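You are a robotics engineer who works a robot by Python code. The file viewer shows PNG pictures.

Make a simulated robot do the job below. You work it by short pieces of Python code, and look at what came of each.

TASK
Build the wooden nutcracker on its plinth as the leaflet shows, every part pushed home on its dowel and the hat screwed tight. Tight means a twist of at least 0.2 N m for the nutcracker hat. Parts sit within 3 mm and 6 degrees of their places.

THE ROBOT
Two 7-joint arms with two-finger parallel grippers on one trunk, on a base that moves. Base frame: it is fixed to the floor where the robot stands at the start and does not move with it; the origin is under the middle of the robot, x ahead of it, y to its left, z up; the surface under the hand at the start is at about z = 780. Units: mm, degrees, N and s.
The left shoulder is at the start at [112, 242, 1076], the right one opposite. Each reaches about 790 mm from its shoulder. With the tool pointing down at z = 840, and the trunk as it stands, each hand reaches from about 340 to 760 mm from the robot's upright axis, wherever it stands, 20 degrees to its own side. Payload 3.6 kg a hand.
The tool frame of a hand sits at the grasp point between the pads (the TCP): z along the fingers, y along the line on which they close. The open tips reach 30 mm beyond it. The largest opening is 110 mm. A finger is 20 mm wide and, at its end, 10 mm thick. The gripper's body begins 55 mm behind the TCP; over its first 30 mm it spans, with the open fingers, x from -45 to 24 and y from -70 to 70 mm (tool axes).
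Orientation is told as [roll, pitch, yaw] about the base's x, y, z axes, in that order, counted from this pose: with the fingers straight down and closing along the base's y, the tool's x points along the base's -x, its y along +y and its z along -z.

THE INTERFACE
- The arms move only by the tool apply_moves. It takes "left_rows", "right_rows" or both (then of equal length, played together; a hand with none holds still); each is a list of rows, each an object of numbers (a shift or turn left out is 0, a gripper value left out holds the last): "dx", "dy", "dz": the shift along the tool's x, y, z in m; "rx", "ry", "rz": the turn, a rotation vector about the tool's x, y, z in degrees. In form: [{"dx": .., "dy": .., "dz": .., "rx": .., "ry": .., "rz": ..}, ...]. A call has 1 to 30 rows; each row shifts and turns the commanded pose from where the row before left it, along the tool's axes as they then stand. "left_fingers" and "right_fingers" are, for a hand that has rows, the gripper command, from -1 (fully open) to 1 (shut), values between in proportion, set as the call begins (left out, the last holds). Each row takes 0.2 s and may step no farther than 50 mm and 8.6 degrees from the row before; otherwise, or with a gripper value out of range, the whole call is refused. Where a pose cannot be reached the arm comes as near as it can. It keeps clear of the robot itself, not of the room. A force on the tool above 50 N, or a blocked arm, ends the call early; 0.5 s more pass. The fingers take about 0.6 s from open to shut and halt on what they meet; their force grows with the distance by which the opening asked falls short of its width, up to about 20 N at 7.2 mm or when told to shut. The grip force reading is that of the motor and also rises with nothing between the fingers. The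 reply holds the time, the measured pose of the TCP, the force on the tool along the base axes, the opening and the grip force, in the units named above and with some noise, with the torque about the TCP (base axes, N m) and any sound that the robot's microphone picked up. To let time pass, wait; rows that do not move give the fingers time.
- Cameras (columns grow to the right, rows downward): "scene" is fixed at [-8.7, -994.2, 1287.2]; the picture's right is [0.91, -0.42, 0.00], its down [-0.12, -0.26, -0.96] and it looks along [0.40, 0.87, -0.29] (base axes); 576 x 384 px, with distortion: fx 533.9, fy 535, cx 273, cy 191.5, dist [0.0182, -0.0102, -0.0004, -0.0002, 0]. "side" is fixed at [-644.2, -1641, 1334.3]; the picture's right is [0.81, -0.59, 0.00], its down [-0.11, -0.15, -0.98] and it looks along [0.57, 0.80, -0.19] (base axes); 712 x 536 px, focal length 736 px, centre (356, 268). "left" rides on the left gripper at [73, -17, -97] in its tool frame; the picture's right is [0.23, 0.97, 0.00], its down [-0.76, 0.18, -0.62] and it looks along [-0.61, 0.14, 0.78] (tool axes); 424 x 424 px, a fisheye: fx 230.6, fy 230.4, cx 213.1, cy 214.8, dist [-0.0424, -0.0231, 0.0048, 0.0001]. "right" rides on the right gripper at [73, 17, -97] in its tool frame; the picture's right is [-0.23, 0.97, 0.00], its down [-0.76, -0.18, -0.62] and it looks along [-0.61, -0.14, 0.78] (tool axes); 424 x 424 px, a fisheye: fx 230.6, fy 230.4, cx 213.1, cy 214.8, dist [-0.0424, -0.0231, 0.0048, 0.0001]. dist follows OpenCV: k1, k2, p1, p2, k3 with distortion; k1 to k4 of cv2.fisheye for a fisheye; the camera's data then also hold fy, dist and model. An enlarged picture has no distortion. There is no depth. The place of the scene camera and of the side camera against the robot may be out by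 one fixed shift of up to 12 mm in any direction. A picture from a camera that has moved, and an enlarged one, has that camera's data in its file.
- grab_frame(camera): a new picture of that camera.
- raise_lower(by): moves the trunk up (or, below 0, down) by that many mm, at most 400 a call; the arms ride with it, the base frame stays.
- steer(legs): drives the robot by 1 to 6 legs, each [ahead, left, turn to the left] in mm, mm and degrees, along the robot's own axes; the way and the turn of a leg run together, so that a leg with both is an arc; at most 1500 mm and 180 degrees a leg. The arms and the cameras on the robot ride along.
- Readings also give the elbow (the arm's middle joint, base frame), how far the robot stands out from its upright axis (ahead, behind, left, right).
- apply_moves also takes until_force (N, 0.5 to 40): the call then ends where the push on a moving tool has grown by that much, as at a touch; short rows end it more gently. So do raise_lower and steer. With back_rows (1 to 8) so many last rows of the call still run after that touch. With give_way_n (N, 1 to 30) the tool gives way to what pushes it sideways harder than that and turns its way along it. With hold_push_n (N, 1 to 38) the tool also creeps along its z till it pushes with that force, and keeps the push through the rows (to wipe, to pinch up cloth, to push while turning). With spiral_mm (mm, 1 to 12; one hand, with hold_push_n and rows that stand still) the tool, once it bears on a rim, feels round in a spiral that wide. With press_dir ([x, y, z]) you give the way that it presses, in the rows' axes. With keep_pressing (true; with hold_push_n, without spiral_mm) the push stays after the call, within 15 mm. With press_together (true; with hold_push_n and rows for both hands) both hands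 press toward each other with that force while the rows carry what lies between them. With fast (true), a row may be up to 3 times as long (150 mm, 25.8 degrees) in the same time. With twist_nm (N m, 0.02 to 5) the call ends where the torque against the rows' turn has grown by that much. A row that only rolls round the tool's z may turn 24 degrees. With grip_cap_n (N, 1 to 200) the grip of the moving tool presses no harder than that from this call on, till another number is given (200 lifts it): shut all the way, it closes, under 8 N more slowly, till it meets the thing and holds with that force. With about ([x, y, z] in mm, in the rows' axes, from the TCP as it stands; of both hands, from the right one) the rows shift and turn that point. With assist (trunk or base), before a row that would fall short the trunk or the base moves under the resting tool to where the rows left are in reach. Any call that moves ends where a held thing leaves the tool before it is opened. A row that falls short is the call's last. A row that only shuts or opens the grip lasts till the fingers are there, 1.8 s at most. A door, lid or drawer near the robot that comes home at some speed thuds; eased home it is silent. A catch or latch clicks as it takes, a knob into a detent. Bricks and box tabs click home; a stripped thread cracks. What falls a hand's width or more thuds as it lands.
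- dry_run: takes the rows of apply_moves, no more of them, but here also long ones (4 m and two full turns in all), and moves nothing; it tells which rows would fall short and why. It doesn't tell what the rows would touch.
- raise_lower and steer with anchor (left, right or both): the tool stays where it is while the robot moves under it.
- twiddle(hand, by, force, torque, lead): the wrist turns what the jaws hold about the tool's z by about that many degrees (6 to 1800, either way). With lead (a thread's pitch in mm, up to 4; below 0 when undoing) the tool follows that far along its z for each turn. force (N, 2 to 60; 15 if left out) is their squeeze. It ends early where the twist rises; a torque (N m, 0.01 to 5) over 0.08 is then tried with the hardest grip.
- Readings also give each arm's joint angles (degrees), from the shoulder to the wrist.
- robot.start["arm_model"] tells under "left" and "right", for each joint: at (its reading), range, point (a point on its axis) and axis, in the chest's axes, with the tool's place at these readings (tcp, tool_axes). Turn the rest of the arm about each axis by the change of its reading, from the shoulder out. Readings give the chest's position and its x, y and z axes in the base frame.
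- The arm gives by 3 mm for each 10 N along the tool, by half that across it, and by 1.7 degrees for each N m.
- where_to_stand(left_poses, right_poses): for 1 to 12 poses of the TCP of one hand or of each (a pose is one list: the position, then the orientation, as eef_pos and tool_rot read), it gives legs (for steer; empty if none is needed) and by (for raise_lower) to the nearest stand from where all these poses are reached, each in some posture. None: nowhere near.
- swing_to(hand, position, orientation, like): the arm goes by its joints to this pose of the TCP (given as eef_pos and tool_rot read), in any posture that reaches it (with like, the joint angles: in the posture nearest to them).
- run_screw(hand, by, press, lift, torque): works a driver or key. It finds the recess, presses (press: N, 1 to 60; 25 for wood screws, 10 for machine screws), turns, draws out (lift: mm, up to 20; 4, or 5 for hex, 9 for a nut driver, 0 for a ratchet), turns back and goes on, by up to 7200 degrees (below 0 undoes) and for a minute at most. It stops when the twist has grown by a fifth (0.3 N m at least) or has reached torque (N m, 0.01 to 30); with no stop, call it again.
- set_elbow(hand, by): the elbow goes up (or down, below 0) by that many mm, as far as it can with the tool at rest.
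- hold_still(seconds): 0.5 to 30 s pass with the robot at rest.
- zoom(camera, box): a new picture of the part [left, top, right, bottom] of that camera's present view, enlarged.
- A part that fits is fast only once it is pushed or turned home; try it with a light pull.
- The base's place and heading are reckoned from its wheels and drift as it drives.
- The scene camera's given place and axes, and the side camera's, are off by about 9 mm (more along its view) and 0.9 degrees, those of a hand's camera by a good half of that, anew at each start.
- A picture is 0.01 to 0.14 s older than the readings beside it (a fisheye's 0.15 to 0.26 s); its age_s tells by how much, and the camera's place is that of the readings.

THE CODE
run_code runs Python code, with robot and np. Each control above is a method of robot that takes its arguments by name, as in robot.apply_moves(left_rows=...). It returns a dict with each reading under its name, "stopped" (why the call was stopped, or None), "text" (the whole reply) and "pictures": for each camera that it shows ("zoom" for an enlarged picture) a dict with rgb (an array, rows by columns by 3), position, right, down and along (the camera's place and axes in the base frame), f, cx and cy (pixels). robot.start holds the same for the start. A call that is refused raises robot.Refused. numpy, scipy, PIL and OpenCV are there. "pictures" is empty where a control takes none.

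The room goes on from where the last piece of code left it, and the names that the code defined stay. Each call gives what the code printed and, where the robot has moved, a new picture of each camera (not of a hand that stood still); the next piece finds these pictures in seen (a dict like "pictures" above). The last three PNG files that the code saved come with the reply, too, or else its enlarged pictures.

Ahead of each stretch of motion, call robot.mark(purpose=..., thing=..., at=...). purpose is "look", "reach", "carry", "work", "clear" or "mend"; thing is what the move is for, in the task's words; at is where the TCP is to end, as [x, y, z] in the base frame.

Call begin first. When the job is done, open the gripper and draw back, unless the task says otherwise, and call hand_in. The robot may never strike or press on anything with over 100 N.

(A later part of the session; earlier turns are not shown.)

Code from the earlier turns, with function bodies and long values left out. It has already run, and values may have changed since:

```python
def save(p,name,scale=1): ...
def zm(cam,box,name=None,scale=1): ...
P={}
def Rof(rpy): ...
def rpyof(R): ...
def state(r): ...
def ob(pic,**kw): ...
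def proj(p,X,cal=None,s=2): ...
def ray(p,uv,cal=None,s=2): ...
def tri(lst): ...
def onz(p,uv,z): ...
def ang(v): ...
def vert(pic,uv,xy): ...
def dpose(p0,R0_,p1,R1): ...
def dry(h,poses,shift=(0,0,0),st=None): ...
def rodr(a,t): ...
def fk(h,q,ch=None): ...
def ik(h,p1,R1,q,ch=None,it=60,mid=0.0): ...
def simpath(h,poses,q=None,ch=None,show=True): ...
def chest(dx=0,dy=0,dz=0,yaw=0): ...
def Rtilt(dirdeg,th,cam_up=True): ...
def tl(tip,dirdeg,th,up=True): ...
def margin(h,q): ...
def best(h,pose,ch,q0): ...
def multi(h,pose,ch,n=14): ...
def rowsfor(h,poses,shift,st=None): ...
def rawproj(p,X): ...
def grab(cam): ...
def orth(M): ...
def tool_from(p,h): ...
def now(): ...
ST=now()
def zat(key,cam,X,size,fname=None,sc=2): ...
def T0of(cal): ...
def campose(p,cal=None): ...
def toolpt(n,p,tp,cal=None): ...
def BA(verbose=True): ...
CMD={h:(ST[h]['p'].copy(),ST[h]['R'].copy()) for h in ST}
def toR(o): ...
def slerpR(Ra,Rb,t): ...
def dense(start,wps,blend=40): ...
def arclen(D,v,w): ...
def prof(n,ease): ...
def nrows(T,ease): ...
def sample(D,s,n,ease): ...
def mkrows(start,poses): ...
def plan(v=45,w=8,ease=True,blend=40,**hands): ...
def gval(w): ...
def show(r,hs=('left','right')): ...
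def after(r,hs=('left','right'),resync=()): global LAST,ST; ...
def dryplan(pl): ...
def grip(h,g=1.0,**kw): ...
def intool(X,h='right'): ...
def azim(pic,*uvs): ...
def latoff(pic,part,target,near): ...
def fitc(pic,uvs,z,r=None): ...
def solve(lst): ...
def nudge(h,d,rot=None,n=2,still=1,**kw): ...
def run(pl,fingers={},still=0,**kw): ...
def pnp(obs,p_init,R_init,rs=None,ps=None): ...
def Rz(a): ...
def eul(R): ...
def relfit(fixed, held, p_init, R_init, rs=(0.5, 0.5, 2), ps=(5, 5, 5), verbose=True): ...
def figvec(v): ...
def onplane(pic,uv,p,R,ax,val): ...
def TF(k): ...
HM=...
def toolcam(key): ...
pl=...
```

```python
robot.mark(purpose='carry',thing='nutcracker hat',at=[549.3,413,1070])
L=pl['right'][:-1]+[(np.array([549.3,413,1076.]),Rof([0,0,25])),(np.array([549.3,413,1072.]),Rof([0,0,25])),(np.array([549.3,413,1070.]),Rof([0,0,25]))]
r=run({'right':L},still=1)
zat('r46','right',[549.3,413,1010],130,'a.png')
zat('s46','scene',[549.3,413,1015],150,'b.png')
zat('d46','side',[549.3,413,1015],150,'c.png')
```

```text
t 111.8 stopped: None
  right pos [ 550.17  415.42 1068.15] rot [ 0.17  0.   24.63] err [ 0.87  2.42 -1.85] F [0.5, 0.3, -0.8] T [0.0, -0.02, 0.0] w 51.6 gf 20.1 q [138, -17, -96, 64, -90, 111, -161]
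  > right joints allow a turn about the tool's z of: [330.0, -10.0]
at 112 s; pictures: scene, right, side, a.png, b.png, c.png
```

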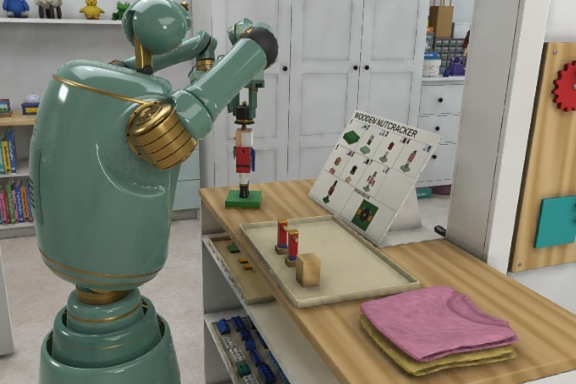

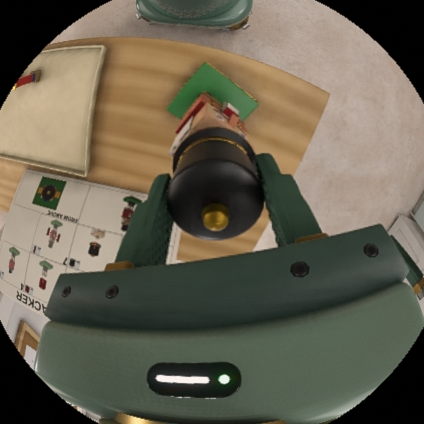

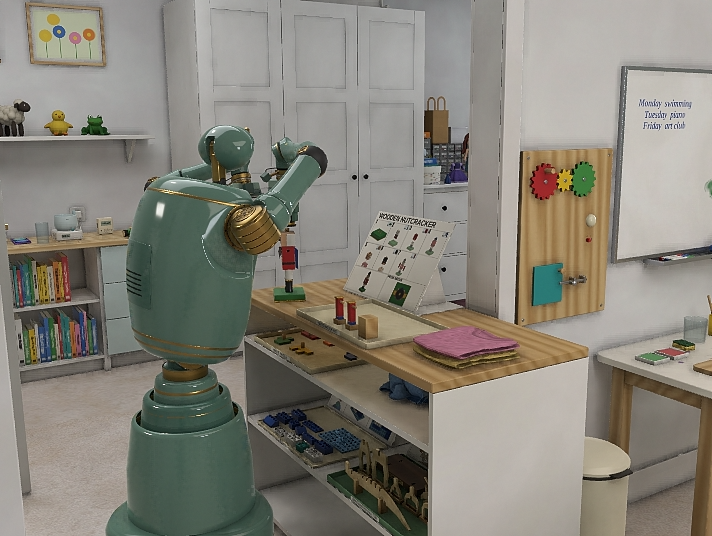

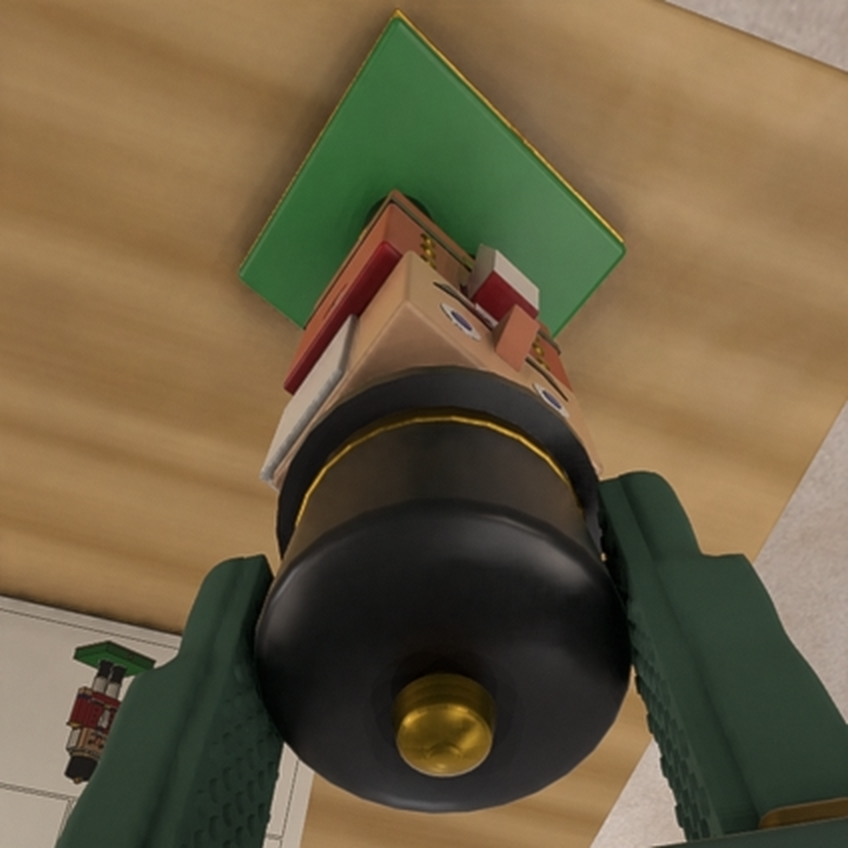

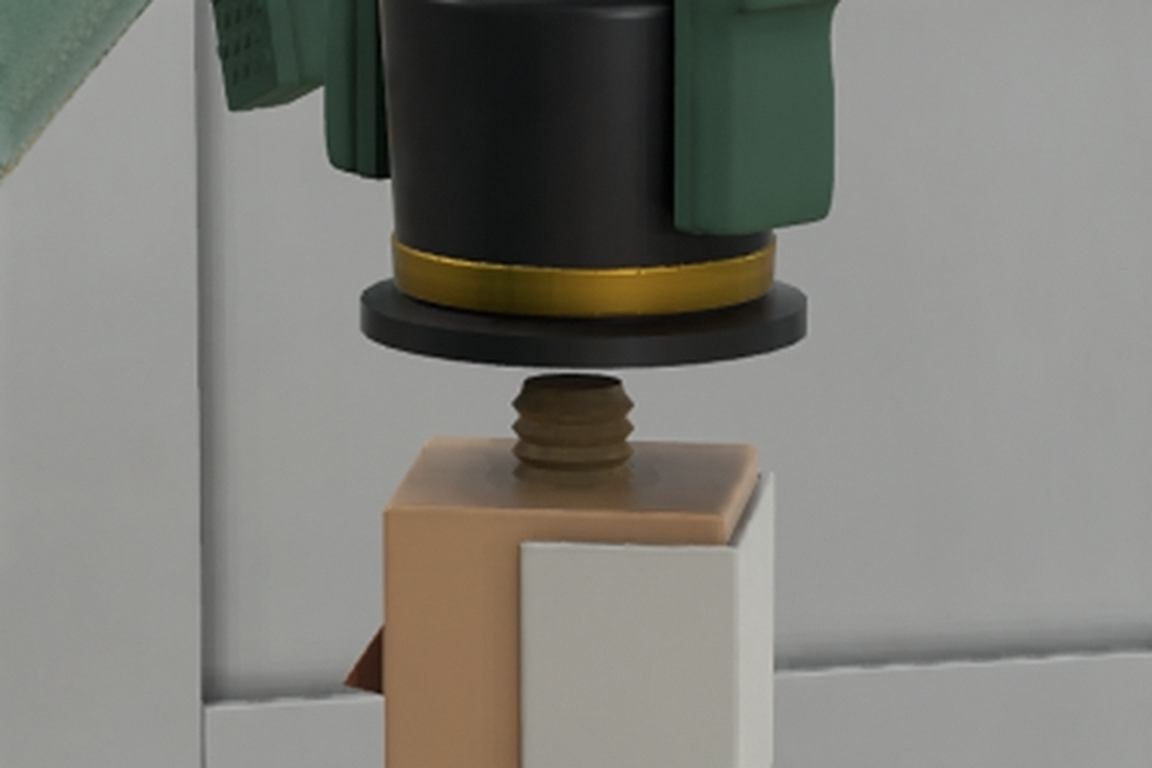

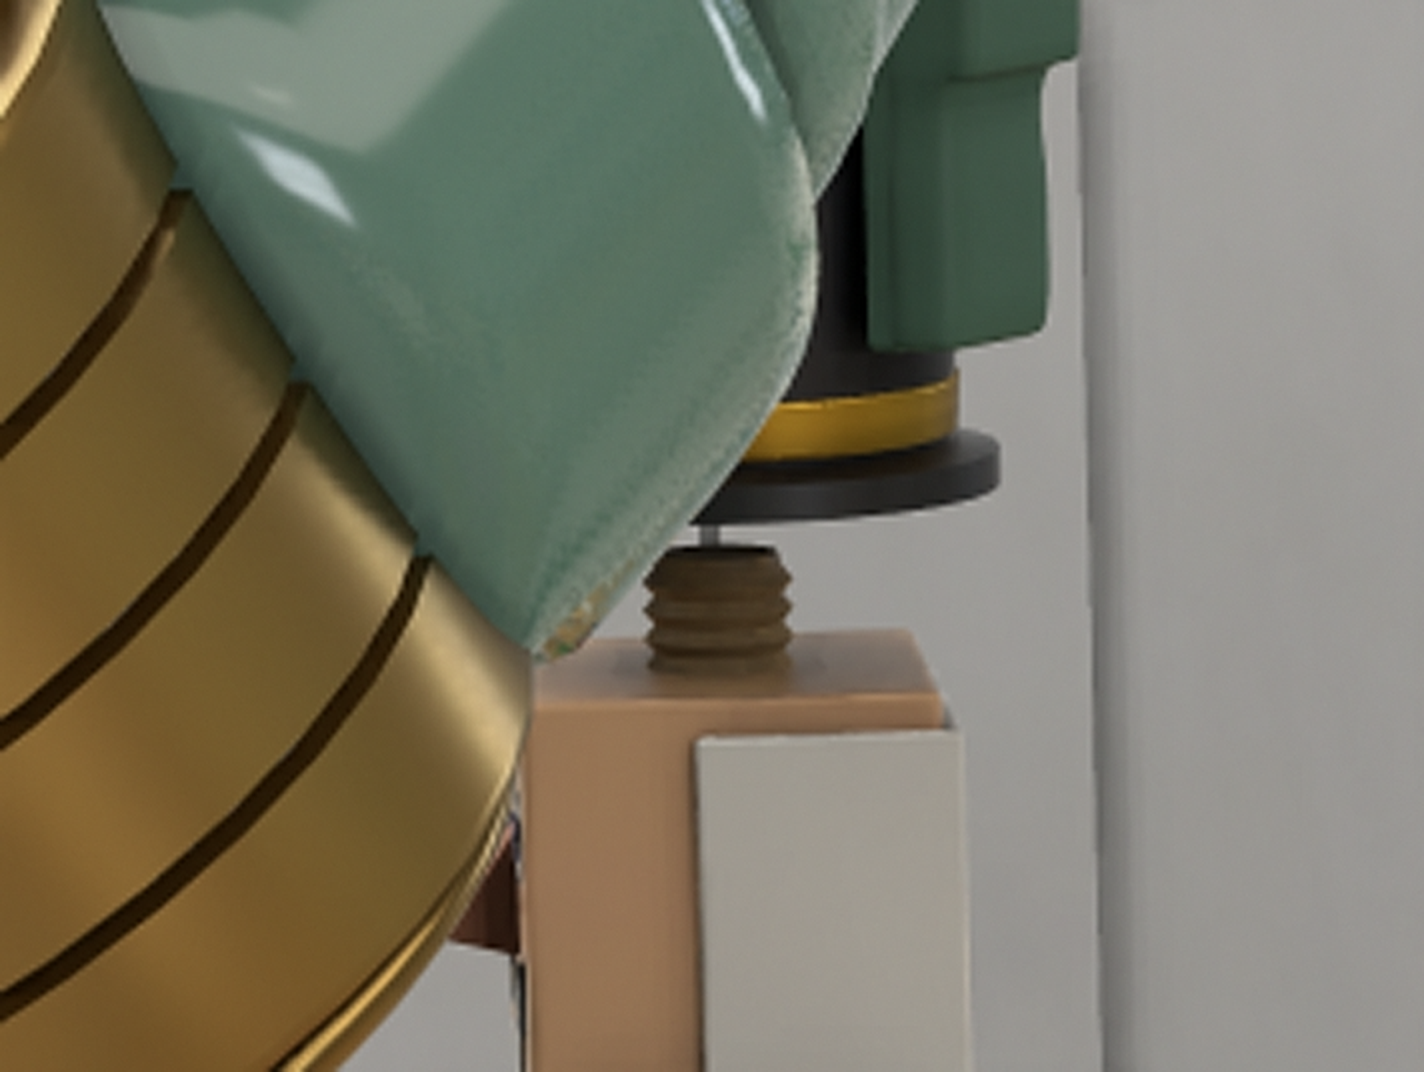

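```python
print(HM if not callable(HM) else 'f')
for zz in (999,1000,1001):
    FLt,BLt,FRt=[onz('r46',uv,zz) for uv in ((408,300),(274,487),(603,475))]
    print(zz,FLt,BLt,FRt,'len',np.linalg.norm(FLt-BLt),np.linalg.norm(FLt-FRt),'centre',(BLt+FRt)/2, 'az',np.degrees(np.arctan2(*(FLt-BLt)[[1,0]])),np.degrees(np.arctan2(*(FLt-FRt)[[1,0]])))
z0=ST['right']['p'][2]
print('crown',fitc('r46',[(256,652),(631,655),(443,502),(443,812)],z0-3.7))
print('brim',fitc('r46',[(440,366),(277,520),(330,412),(540,398),(598,485)],z0-44.3),fitc('r46',[(440,366),(277,520),(330,412),(540,398),(598,485)],z0-44.3,28.4))
print('knob',onz('r46',(443,758),z0+13))
zat('r47','right',[549.3,413,1000],75,'a.png')
zat('l47','left',[549.3,413,960],160,'b.png')
```

```text
{'FL': (21.7, 24.7, 43.2), 'FR': (21.7, -24.7, 43.2), 'BL': (-21.7, 24.7, 43.2), 'BR': (-21.7, -24.7, 43.2), 'T': (0, 0, 55.6), 'bFL': (21.7, 24.7, 0.2), 'bFR': (21.7, -24.7, 0.2), 'bBL': (-21.7, 24.7, 0.2), 'bBR': (-21.7, -24.7, 0.2)}
999 [519.48 403.93 999.  ] [558.89 383.82 999.  ] [543.57 447.81 999.  ] len 44.240422738005144 50.053576343134125 centre [551.23 415.81 999.  ] az 152.95841120578768 -118.75808739178906
1000 [ 519.26  403.91 1000.  ] [ 558.42  383.92 1000.  ] [ 543.2   447.52 1000.  ] len 43.972324561035926 49.75025029564461 centre [ 550.81  415.72 1000.  ] az 152.95841120578774 -118.75808739178906
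1001 [ 519.03  403.88 1001.  ] [ 557.96  384.01 1001.  ] [ 542.82  447.23 1001.  ] len 43.70422638406663 49.446924248155 centre [ 550.39  415.62 1001.  ] az 152.95841120578768 -118.7580873917891
crown [552.41 416.23  26.43]
brim [550.45 415.84  28.48] (array([550.34, 415.81]), array([ 0.25,  0.26, -0.43,  0.09, -0.07]))
knob [ 552.91  416.05 1081.15]
at 112 s; pictures: a.png, b.png
```

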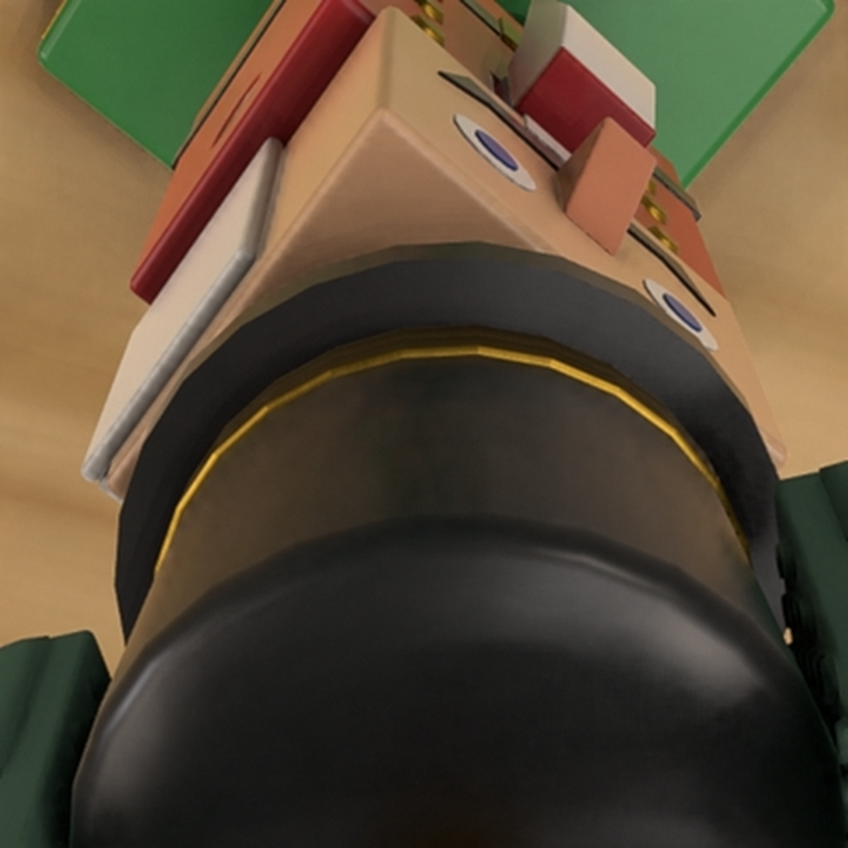

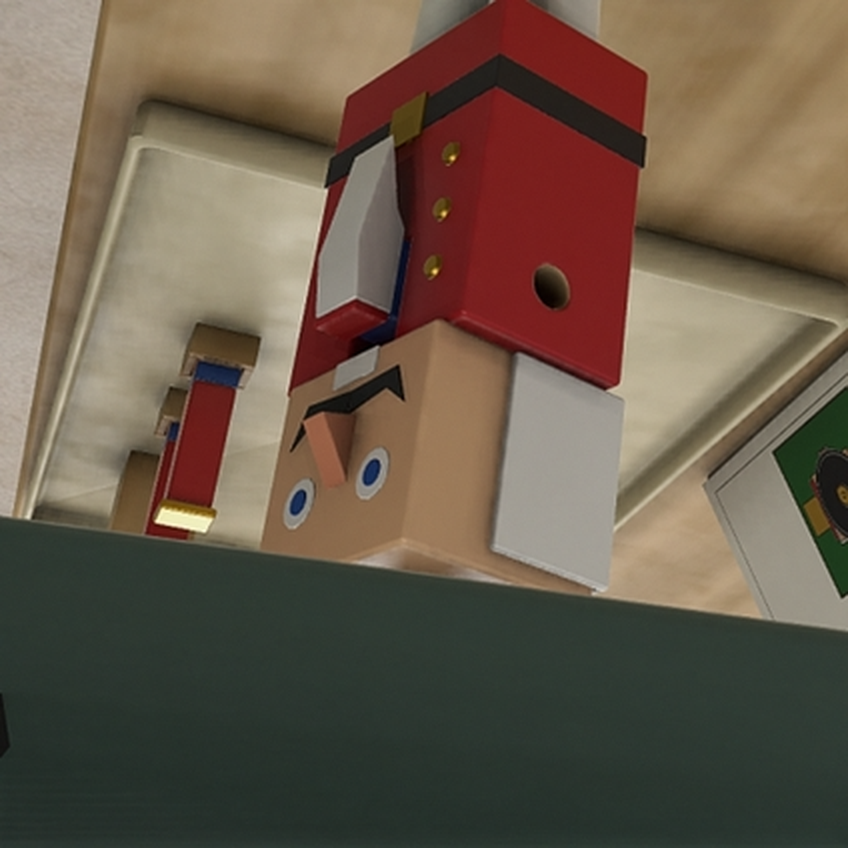

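```python
robot.mark(purpose='carry',thing='nutcracker hat',at=[548.8,414,1058])
R=Rof([0,0,25])
L=[(np.array([548.8,414.0,z]),R) for z in (1067.5,1065,1063,1061,1059,1057,1055,1053,1051)]
r=run({'right':L},until_force=4)
zat('r48','right',[549.3,413,1000],110,'a.png')
zat('s48','scene',[549.3,413,1015],150,'b.png')
```

```text
t 113.5 stopped: stopped in row 6 (right hand): the force on the tool changed by as much as was asked; the commanded pose now lies on the row's line, as far along as the tool got
  right pos [ 549.79  415.59 1061.73] rot [ 0.15 -0.06 24.6 ] err [ 0.99  1.59 10.73] F [0.1, 0.7, 0.1] T [-0.03, -0.02, 0.02] w 51.6 gf 20.1 q [138, -17, -96, 64, -90, 110, -160]
  > right joints allow a turn about the tool's z of: [330.0, -10.0]
  > stopped in row 6 (right hand): the force on the tool changed by as much as was asked; the commanded pose now lies on the row's line, as far along as the tool got
at 113 s; pictures: scene, right, side, a.png, b.png
```

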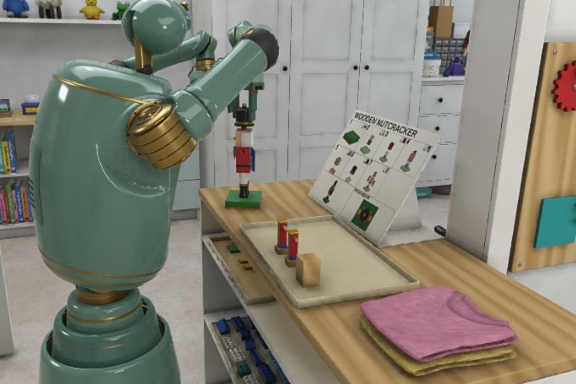

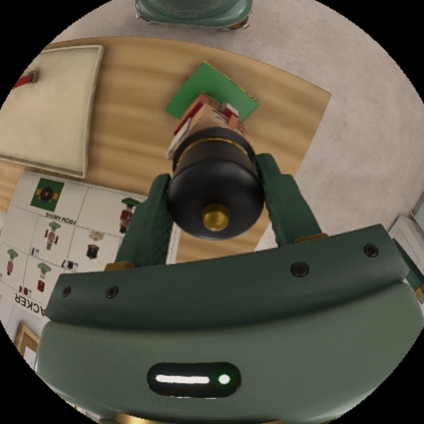

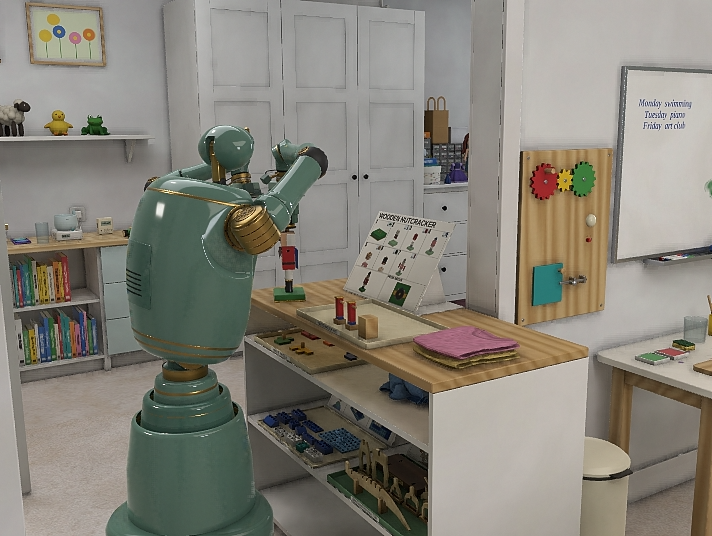

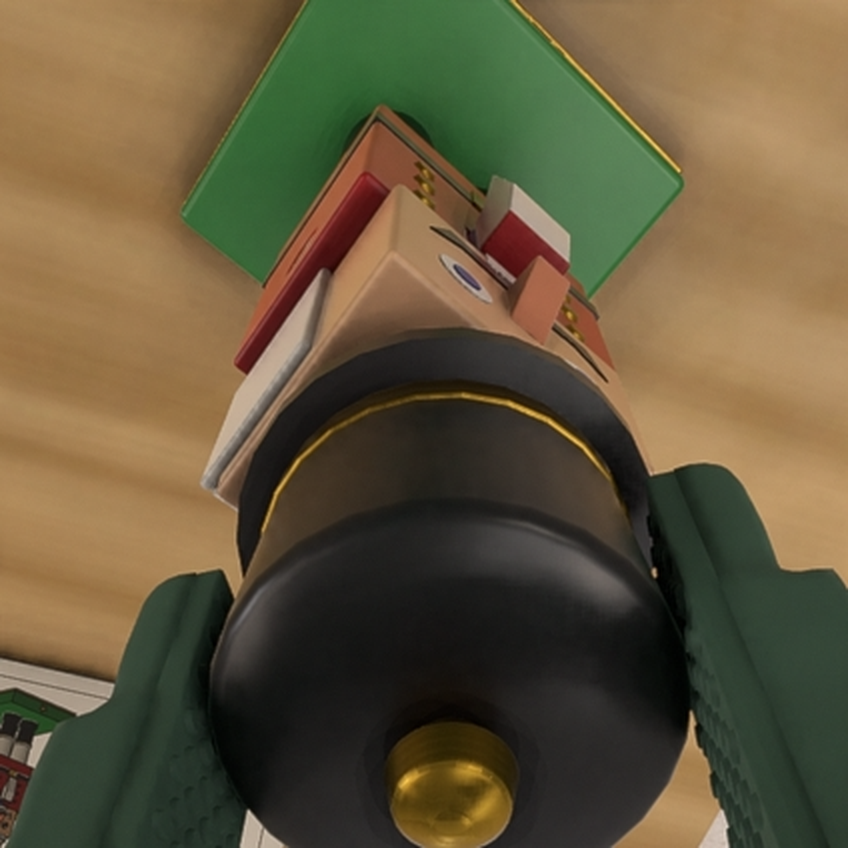

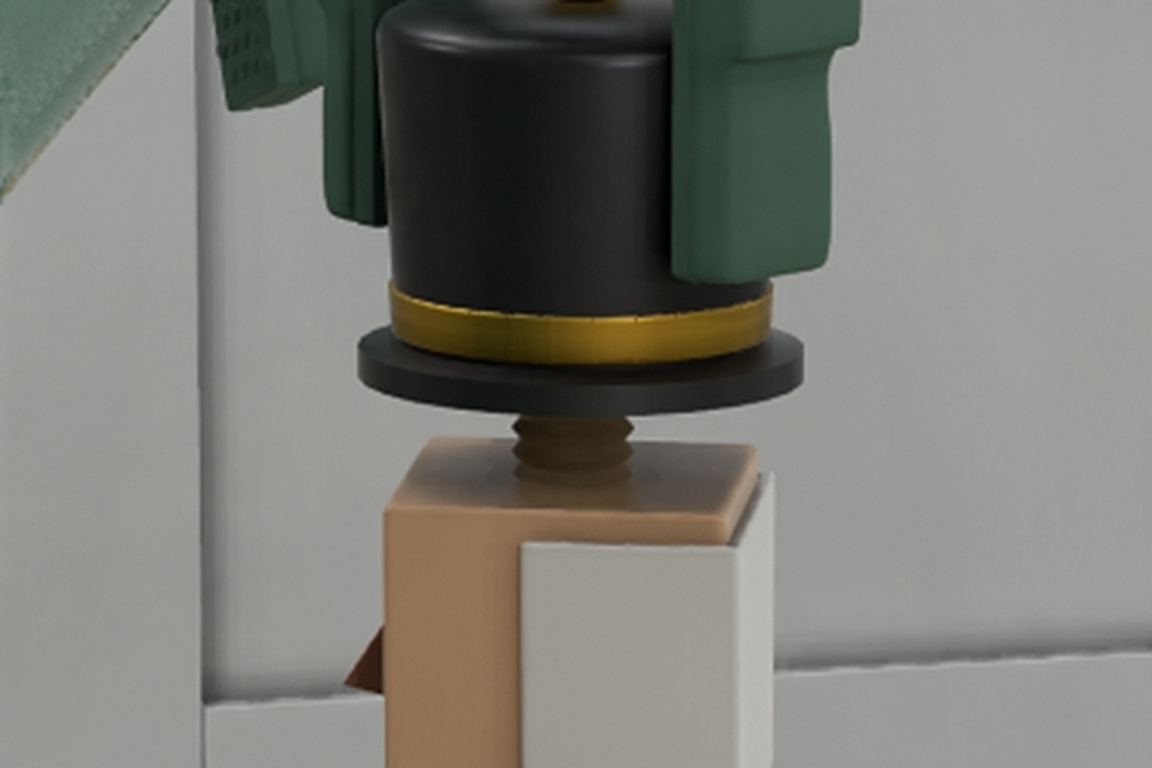

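```python
z0=ST['right']['p'][2]
FLt,BLt=[onz('r48',uv,1000) for uv in ((394,252),(217,492))]
print(FLt,BLt,np.linalg.norm(FLt-BLt))
u=(FLt-BLt)/np.linalg.norm(FLt-BLt); s=np.array([u[1],-u[0],0]); print('head c',(FLt+BLt)/2+24.8*s)
zat('r49','right',[549.3-22,413-10,1008],62,'a.png')
zat('r50','right',[550,415,1066],75,'b.png')
```

```text
[ 518.58  402.6  1000.  ] [ 556.92  382.22 1000.  ] 43.419840533185564
head c [ 549.39  414.31 1000.  ]
at 113 s; pictures: a.png, b.png
```

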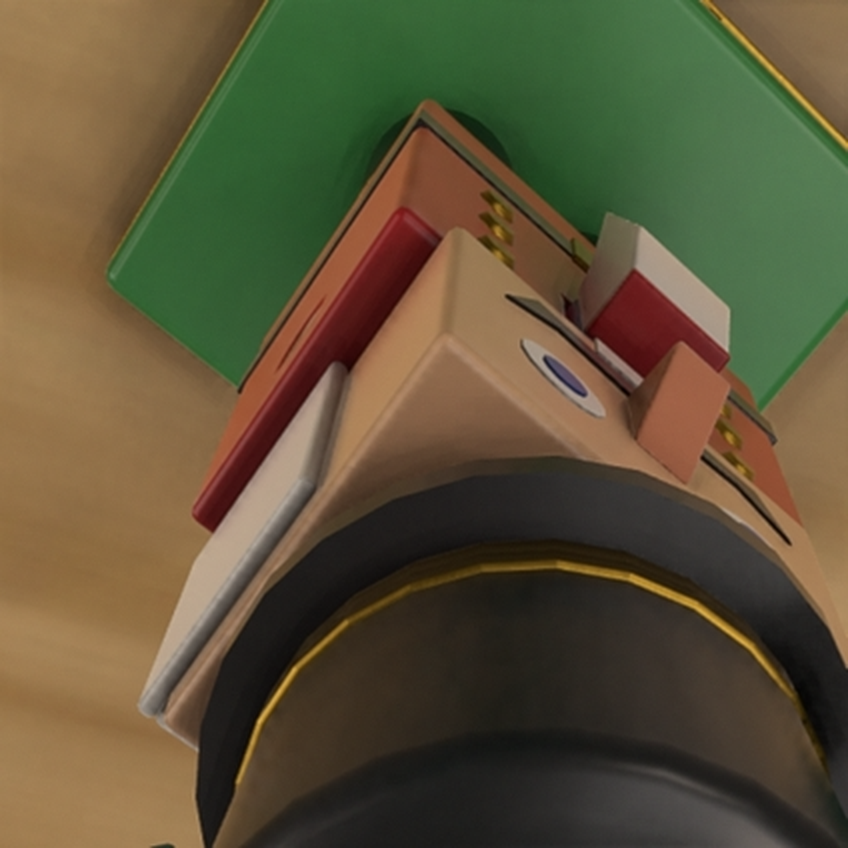

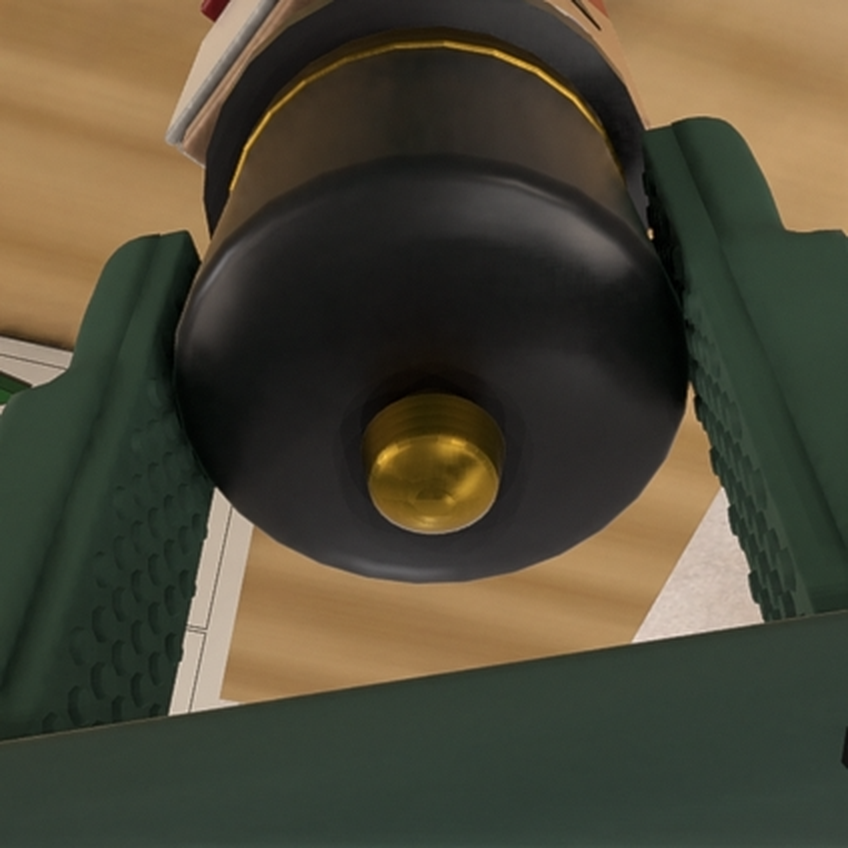

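```python
FLt,BLt=[onz('r49',uv,1000) for uv in ((449,337),(163,718))]
u=(FLt-BLt)/np.linalg.norm(FLt-BLt); s=np.array([u[1],-u[0],0]); hc=(FLt+BLt)/2+24.7*s; print('head c',hc,np.linalg.norm(FLt-BLt),np.degrees(np.arctan2(u[1],u[0])))
print('FL-based',FLt-21.7*u+24.7*s)
bb=[(555,456),(480,459),(400,480),(330,513),(630,467),(700,494),(760,540),(810,593)]
print('brim bottom',fitc('r49',bb,1012.7),fitc('r49',bb,1012.7,28.85))
bt=[(555,472),(480,475),(410,495),(196,780),(205,700),(225,640)]
print('brim top',fitc('r49',bt,1016.7),fitc('r49',bt,1016.7,28.85))
z0=ST['right']['p'][2]
cr=[(175,372),(689,372),(432,582),(432,155)]
for dz in (-6,-4,-2): print('crown',dz,fitc('r50',cr,z0+dz))
print('knob',onz('r50',(432,510),z0+12.5),'TCP',ST['right']['p'])
for key,uvs in (('r44',[(247,445),(581,437),(418,299),(412,579)]),('r45',[(252,455),(590,447),(422,309),(420,591)]),('r50',cr)):
    st=P[key]['st']['right']; c=fitc(key,uvs,st['p'][2]-3.7); print(key,c,(np.r_[c[:2],st['p'][2]-3.7]-st['p'])@st['R'], toolcam(key)[0])
```

```text
head c [ 549.43  414.07 1000.  ] 43.26316134118838 151.5478971956347
FL-based [ 549.49  414.04 1000.  ]
brim bottom [552.23 416.1   29.92] (array([551.04, 416.06]), array([-0.17, -0.15, -0.07,  0.31, -0.02,  0.12, -0.08,  0.17]))
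brim top [550.94 415.24  28.31] (array([551.35, 415.73]), array([ 0.06,  0.  , -0.23, -0.2 , -0.01,  0.34]))
crown -6 [553.44 416.68  27.17]
crown -4 [552.03 416.35  26.64]
crown -2 [550.63 416.03  26.11]
knob [ 553.1   416.35 1074.23] TCP [ 549.79  415.59 1061.73]
r44 [643.96  55.14  25.96] [-0.51  0.27  3.7 ] [ 68.05  14.67 -95.82]
r45 [645.01  54.07  26.42] [-2.23 -0.2   3.7 ] [ 68.05  14.67 -95.82]
r50 [551.82 416.31  26.56] [-2.15 -0.21  3.7 ] [ 68.05  14.67 -95.82]
at 113 s; pictures: none, as the robot has not moved
```

```python
p0,R=CMD['right']; print(p0)
d=np.array([-1.6,-1.7,0])
L=[(p0+d*0.5+[0,0,0.5],R),(p0+d+[0,0,0.5],R),(p0+d+[0,0,0.3],R)]+[(p0+d+[0,0,-z],R) for z in (1,2.5,4,5.5,7,8.5,10)]
r=run({'right':L},until_force=4)
print(CMD['right'][0])
zat('r51','right',[549.3-22,413-10,1008],62,'a.png')
zat('s51','scene',[549.3,413,1015],150,'b.png')
```

```text
[ 548.8   414.   1061.22]
t 115.5 stopped: stopped in row 7 (right hand): the force on the tool changed by as much as was asked; the commanded pose now lies on the row's line, as far along as the tool got
  right pos [ 549.12  413.63 1058.75] rot [ 0.05 -0.05 24.68] err [1.92 1.33 7.53] F [-0.1, -0.4, -1.1] T [-0.03, -0.01, 0.0] w 51.6 gf 19.7 q [138, -16, -96, 66, -90, 109, -159]
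  > right joints allow a turn about the tool's z of: [330.0, -10.0]
  > stopped in row 7 (right hand): the force on the tool changed by as much as was asked; the commanded pose now lies on the row's line, as far along as the tool got
[ 547.2   412.3  1058.98]
at 115 s; pictures: scene, right, side, a.png, b.png
```

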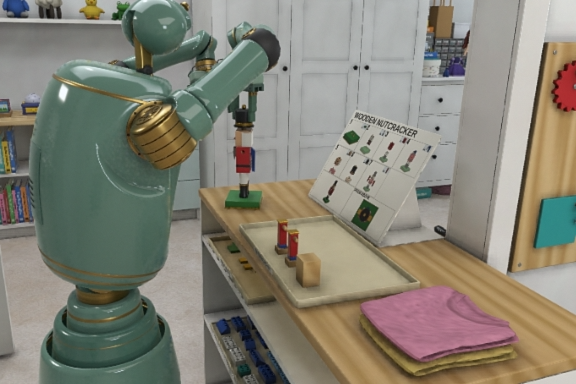

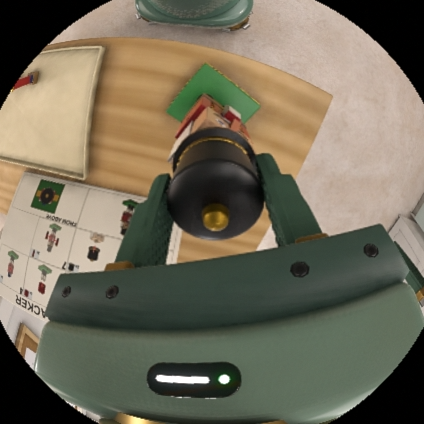

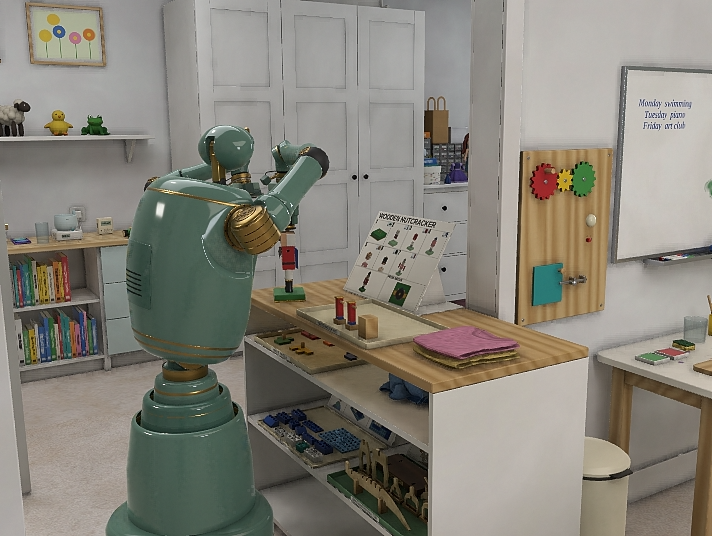

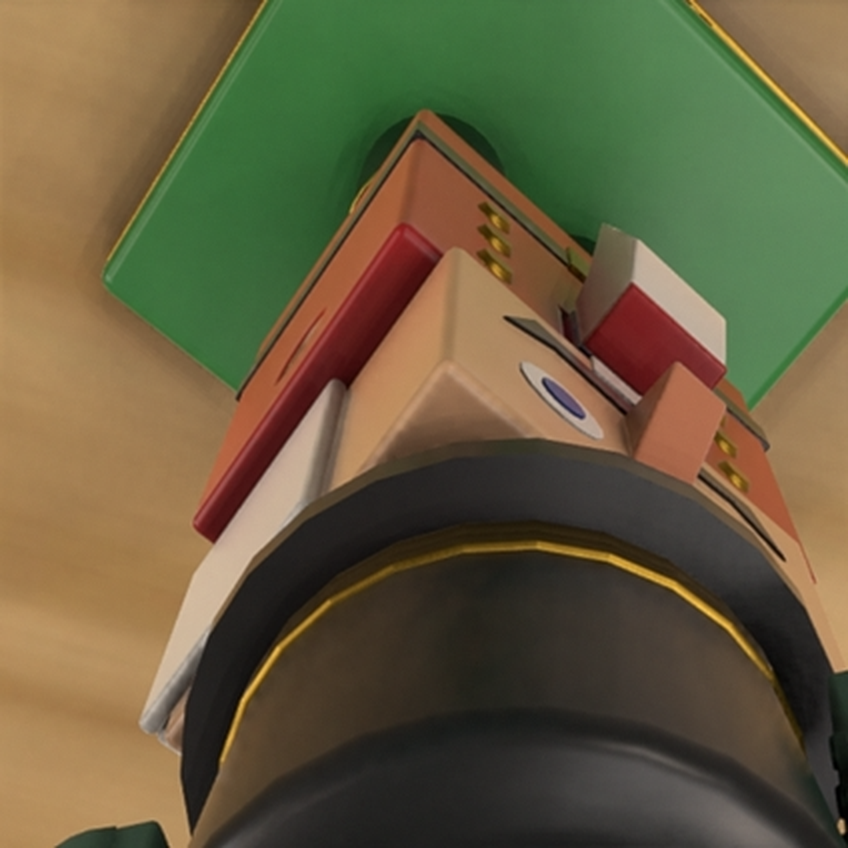

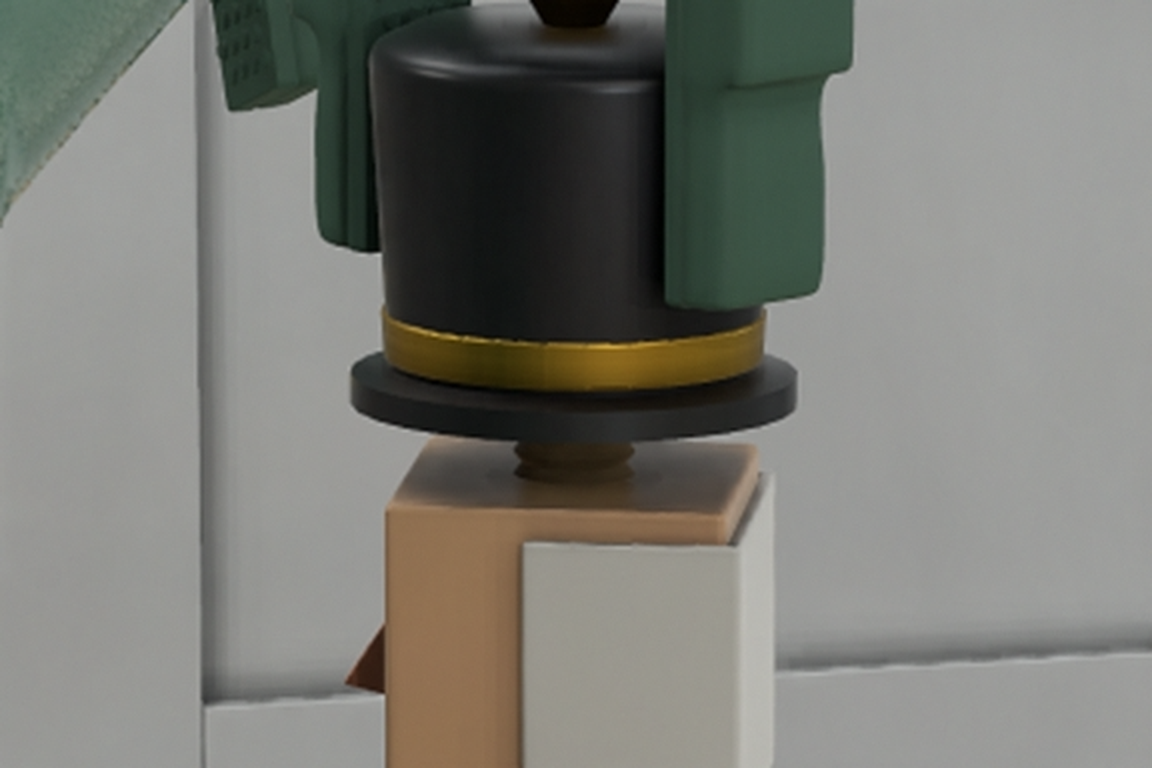

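```python
FLt,BLt=[onz('r51',uv,1000) for uv in ((446,365),(164,737))]
u=(FLt-BLt)/np.linalg.norm(FLt-BLt); s=np.array([u[1],-u[0],0]); hc=(FLt+BLt)/2+24.7*s; print('head c',hc,np.linalg.norm(FLt-BLt))
bb=[(535,437),(460,441),(385,461),(310,503),(612,448),(685,477),(745,520),(795,575)]
c=fitc('r51',bb,1009.6,28.85); print('brim bottom',c, intool(np.r_[c[0],1009.6]))
robot.mark(purpose='work',thing='nutcracker hat',at=[549,413.6,1056])
rows=[{'rz':a} for a in [5,10]+[15]*19+[10,5]]
print(sum(x['rz'] for x in rows))
print(robot.dry_run(right_rows=rows)['text'])
try:
    r=robot.apply_moves(right_rows=rows,about=[-1.5,-0.2,0],hold_push_n=5,twist_nm=0.15)
    after(r,('right',),resync=('right',)); print(r['text'])
except robot.Refused as e: print('refused',e)
zat('s52','scene',[549.3,413,1015],150,'b.png')
zat('s53','scene',[549.3,413,900],400,'c.png')
```

```text
head c [ 551.15  414.11 1000.  ] 43.13318289730254
brim bottom (array([550.33, 414.63]), array([-0.16, -0.09,  0.07,  0.2 , -0.07, -0.01,  0.  ,  0.19])) [-1.47  0.36 49.15]
315
every row is in reach
t 120.7 stopped: None
  right pos [ 548.08  412.23 1056.61] rot [-0.23 -0.19 69.69] err [ 0.88 -0.07 -2.37] F [0.9, 0.1, 2.8] T [0.05, -0.12, -0.02] w 51.6 gf 20.2 q [139, -16, -98, 67, -88, 107, 156]
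  > right joints allow a turn about the tool's z of: [10.0, -320.0]
time: 120.7
left_eef_pos: [530.6, 643.7, 1044.1]
left_tool_rot: [-0.1, -19.6, -85.9]
left_ft_force: [0.5, -0.3, -0.1]
left_ft_torque: [-0.05, -0.02, -0.03]
left_grip_width: 110.4
left_finger_force: 0.1
left_joint angles: [170.7, 82.7, -133.2, 110.7, 162.8, -120.6, -13.4]
left_elbow: [275.4, 805.9, 1123.7]
right_eef_pos: [548.6, 411.6, 1057.2]
right_tool_rot: [-0.2, -0.2, 69.6]
right_ft_force: [0.9, 0.1, 2.8]
right_ft_torque: [0.05, -0.12, -0.02]
right_grip_width: 51.6
right_finger_force: 20.2
right_joint angles: [138.7, -16.1, -97.7, 66.6, -87.7, 107.0, 156.1]
right_elbow: [473.6, 128.4, 1235.2]
right joints allow a turn about the tool's z of: [10.0, -320.0]
trunk travel left (down, up): [-196.0, 567.0]
robot x, y, heading: [119.4, 258.8, -0.1]
stands out: [491.0, 312.0, 615.0, 308.0]
chest position: [210.1, 260.9, 1083.2]
chest axes: [[0.9667, -0.0014, -0.256], [0.0014, 1.0, -0.0002], [0.256, -0.0002, 0.9667]]
at 121 s; pictures: scene, right, side, b.png, c.png
```

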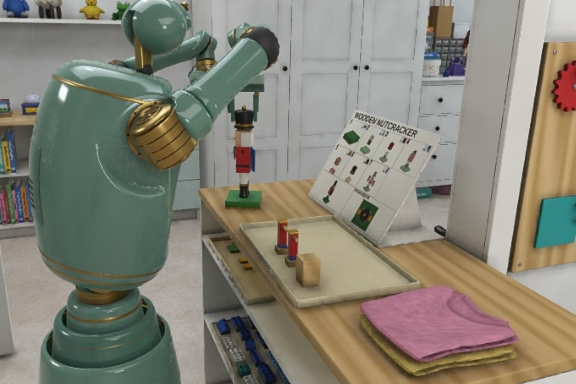

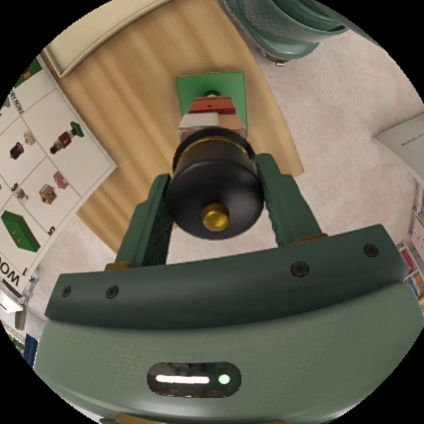

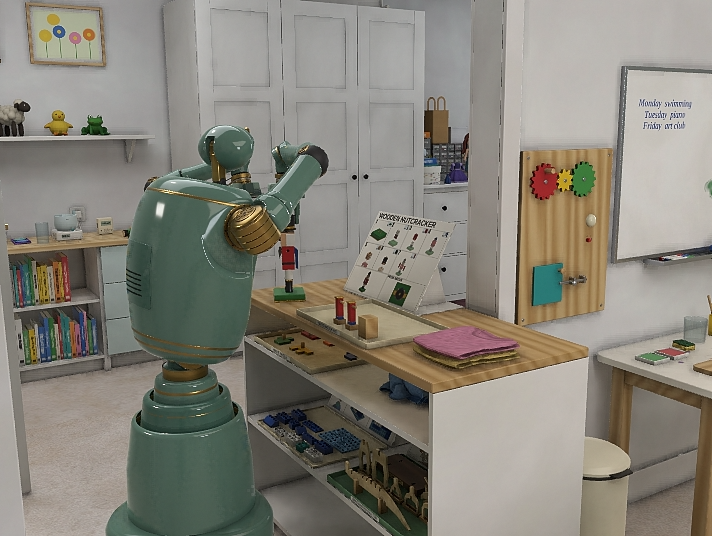

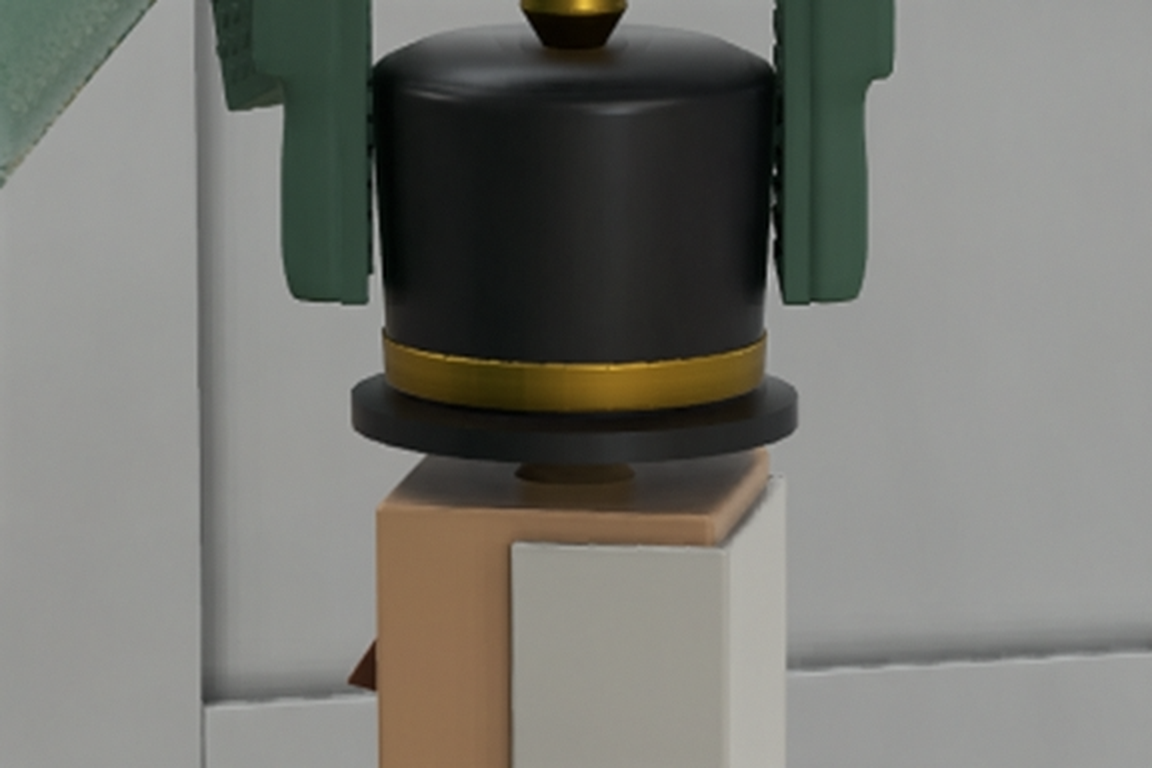

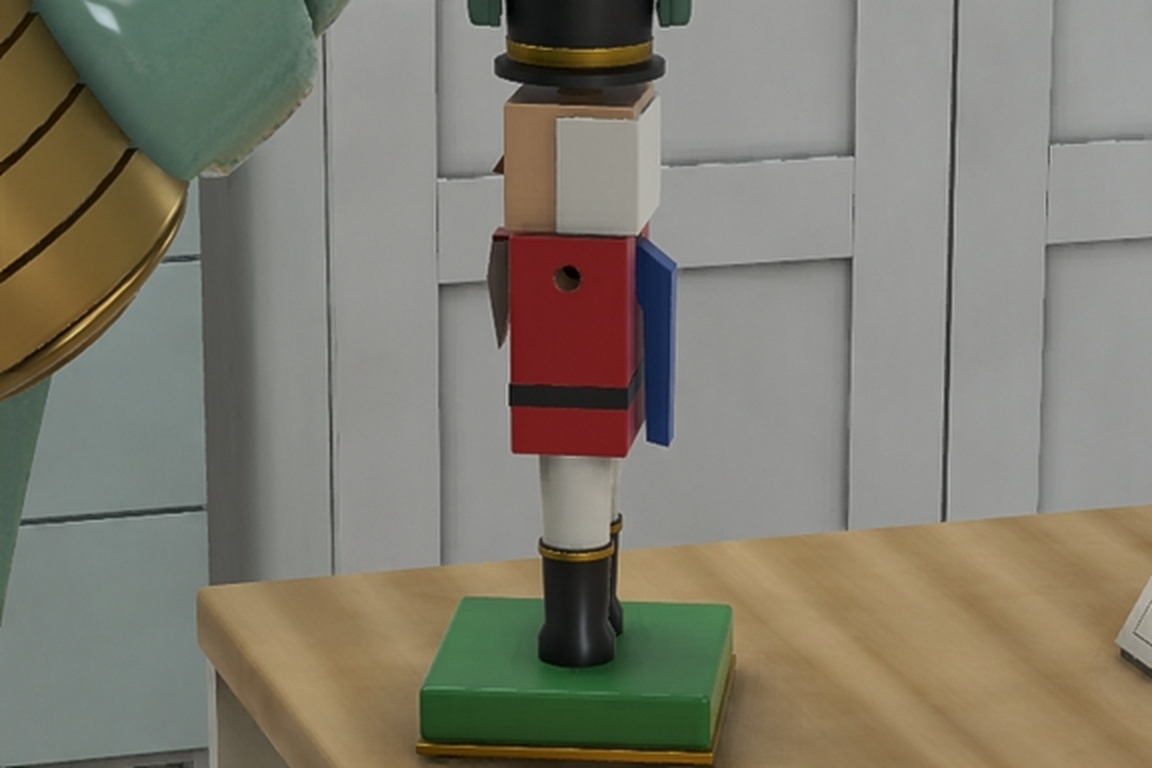

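```python
p=robot.zoom(camera='scene',box=[325,110,445,190])['pictures']['zoom']; save(p,'a.png',2)
p=robot.zoom(camera='scene',box=[305,160,425,240])['pictures']['zoom']; save(p,'b.png',2)
zat('r53','right',[549.3-10,413-22,960],110,'c.png')
```

```text
at 121 s; pictures: a.png, b.png, c.png
```

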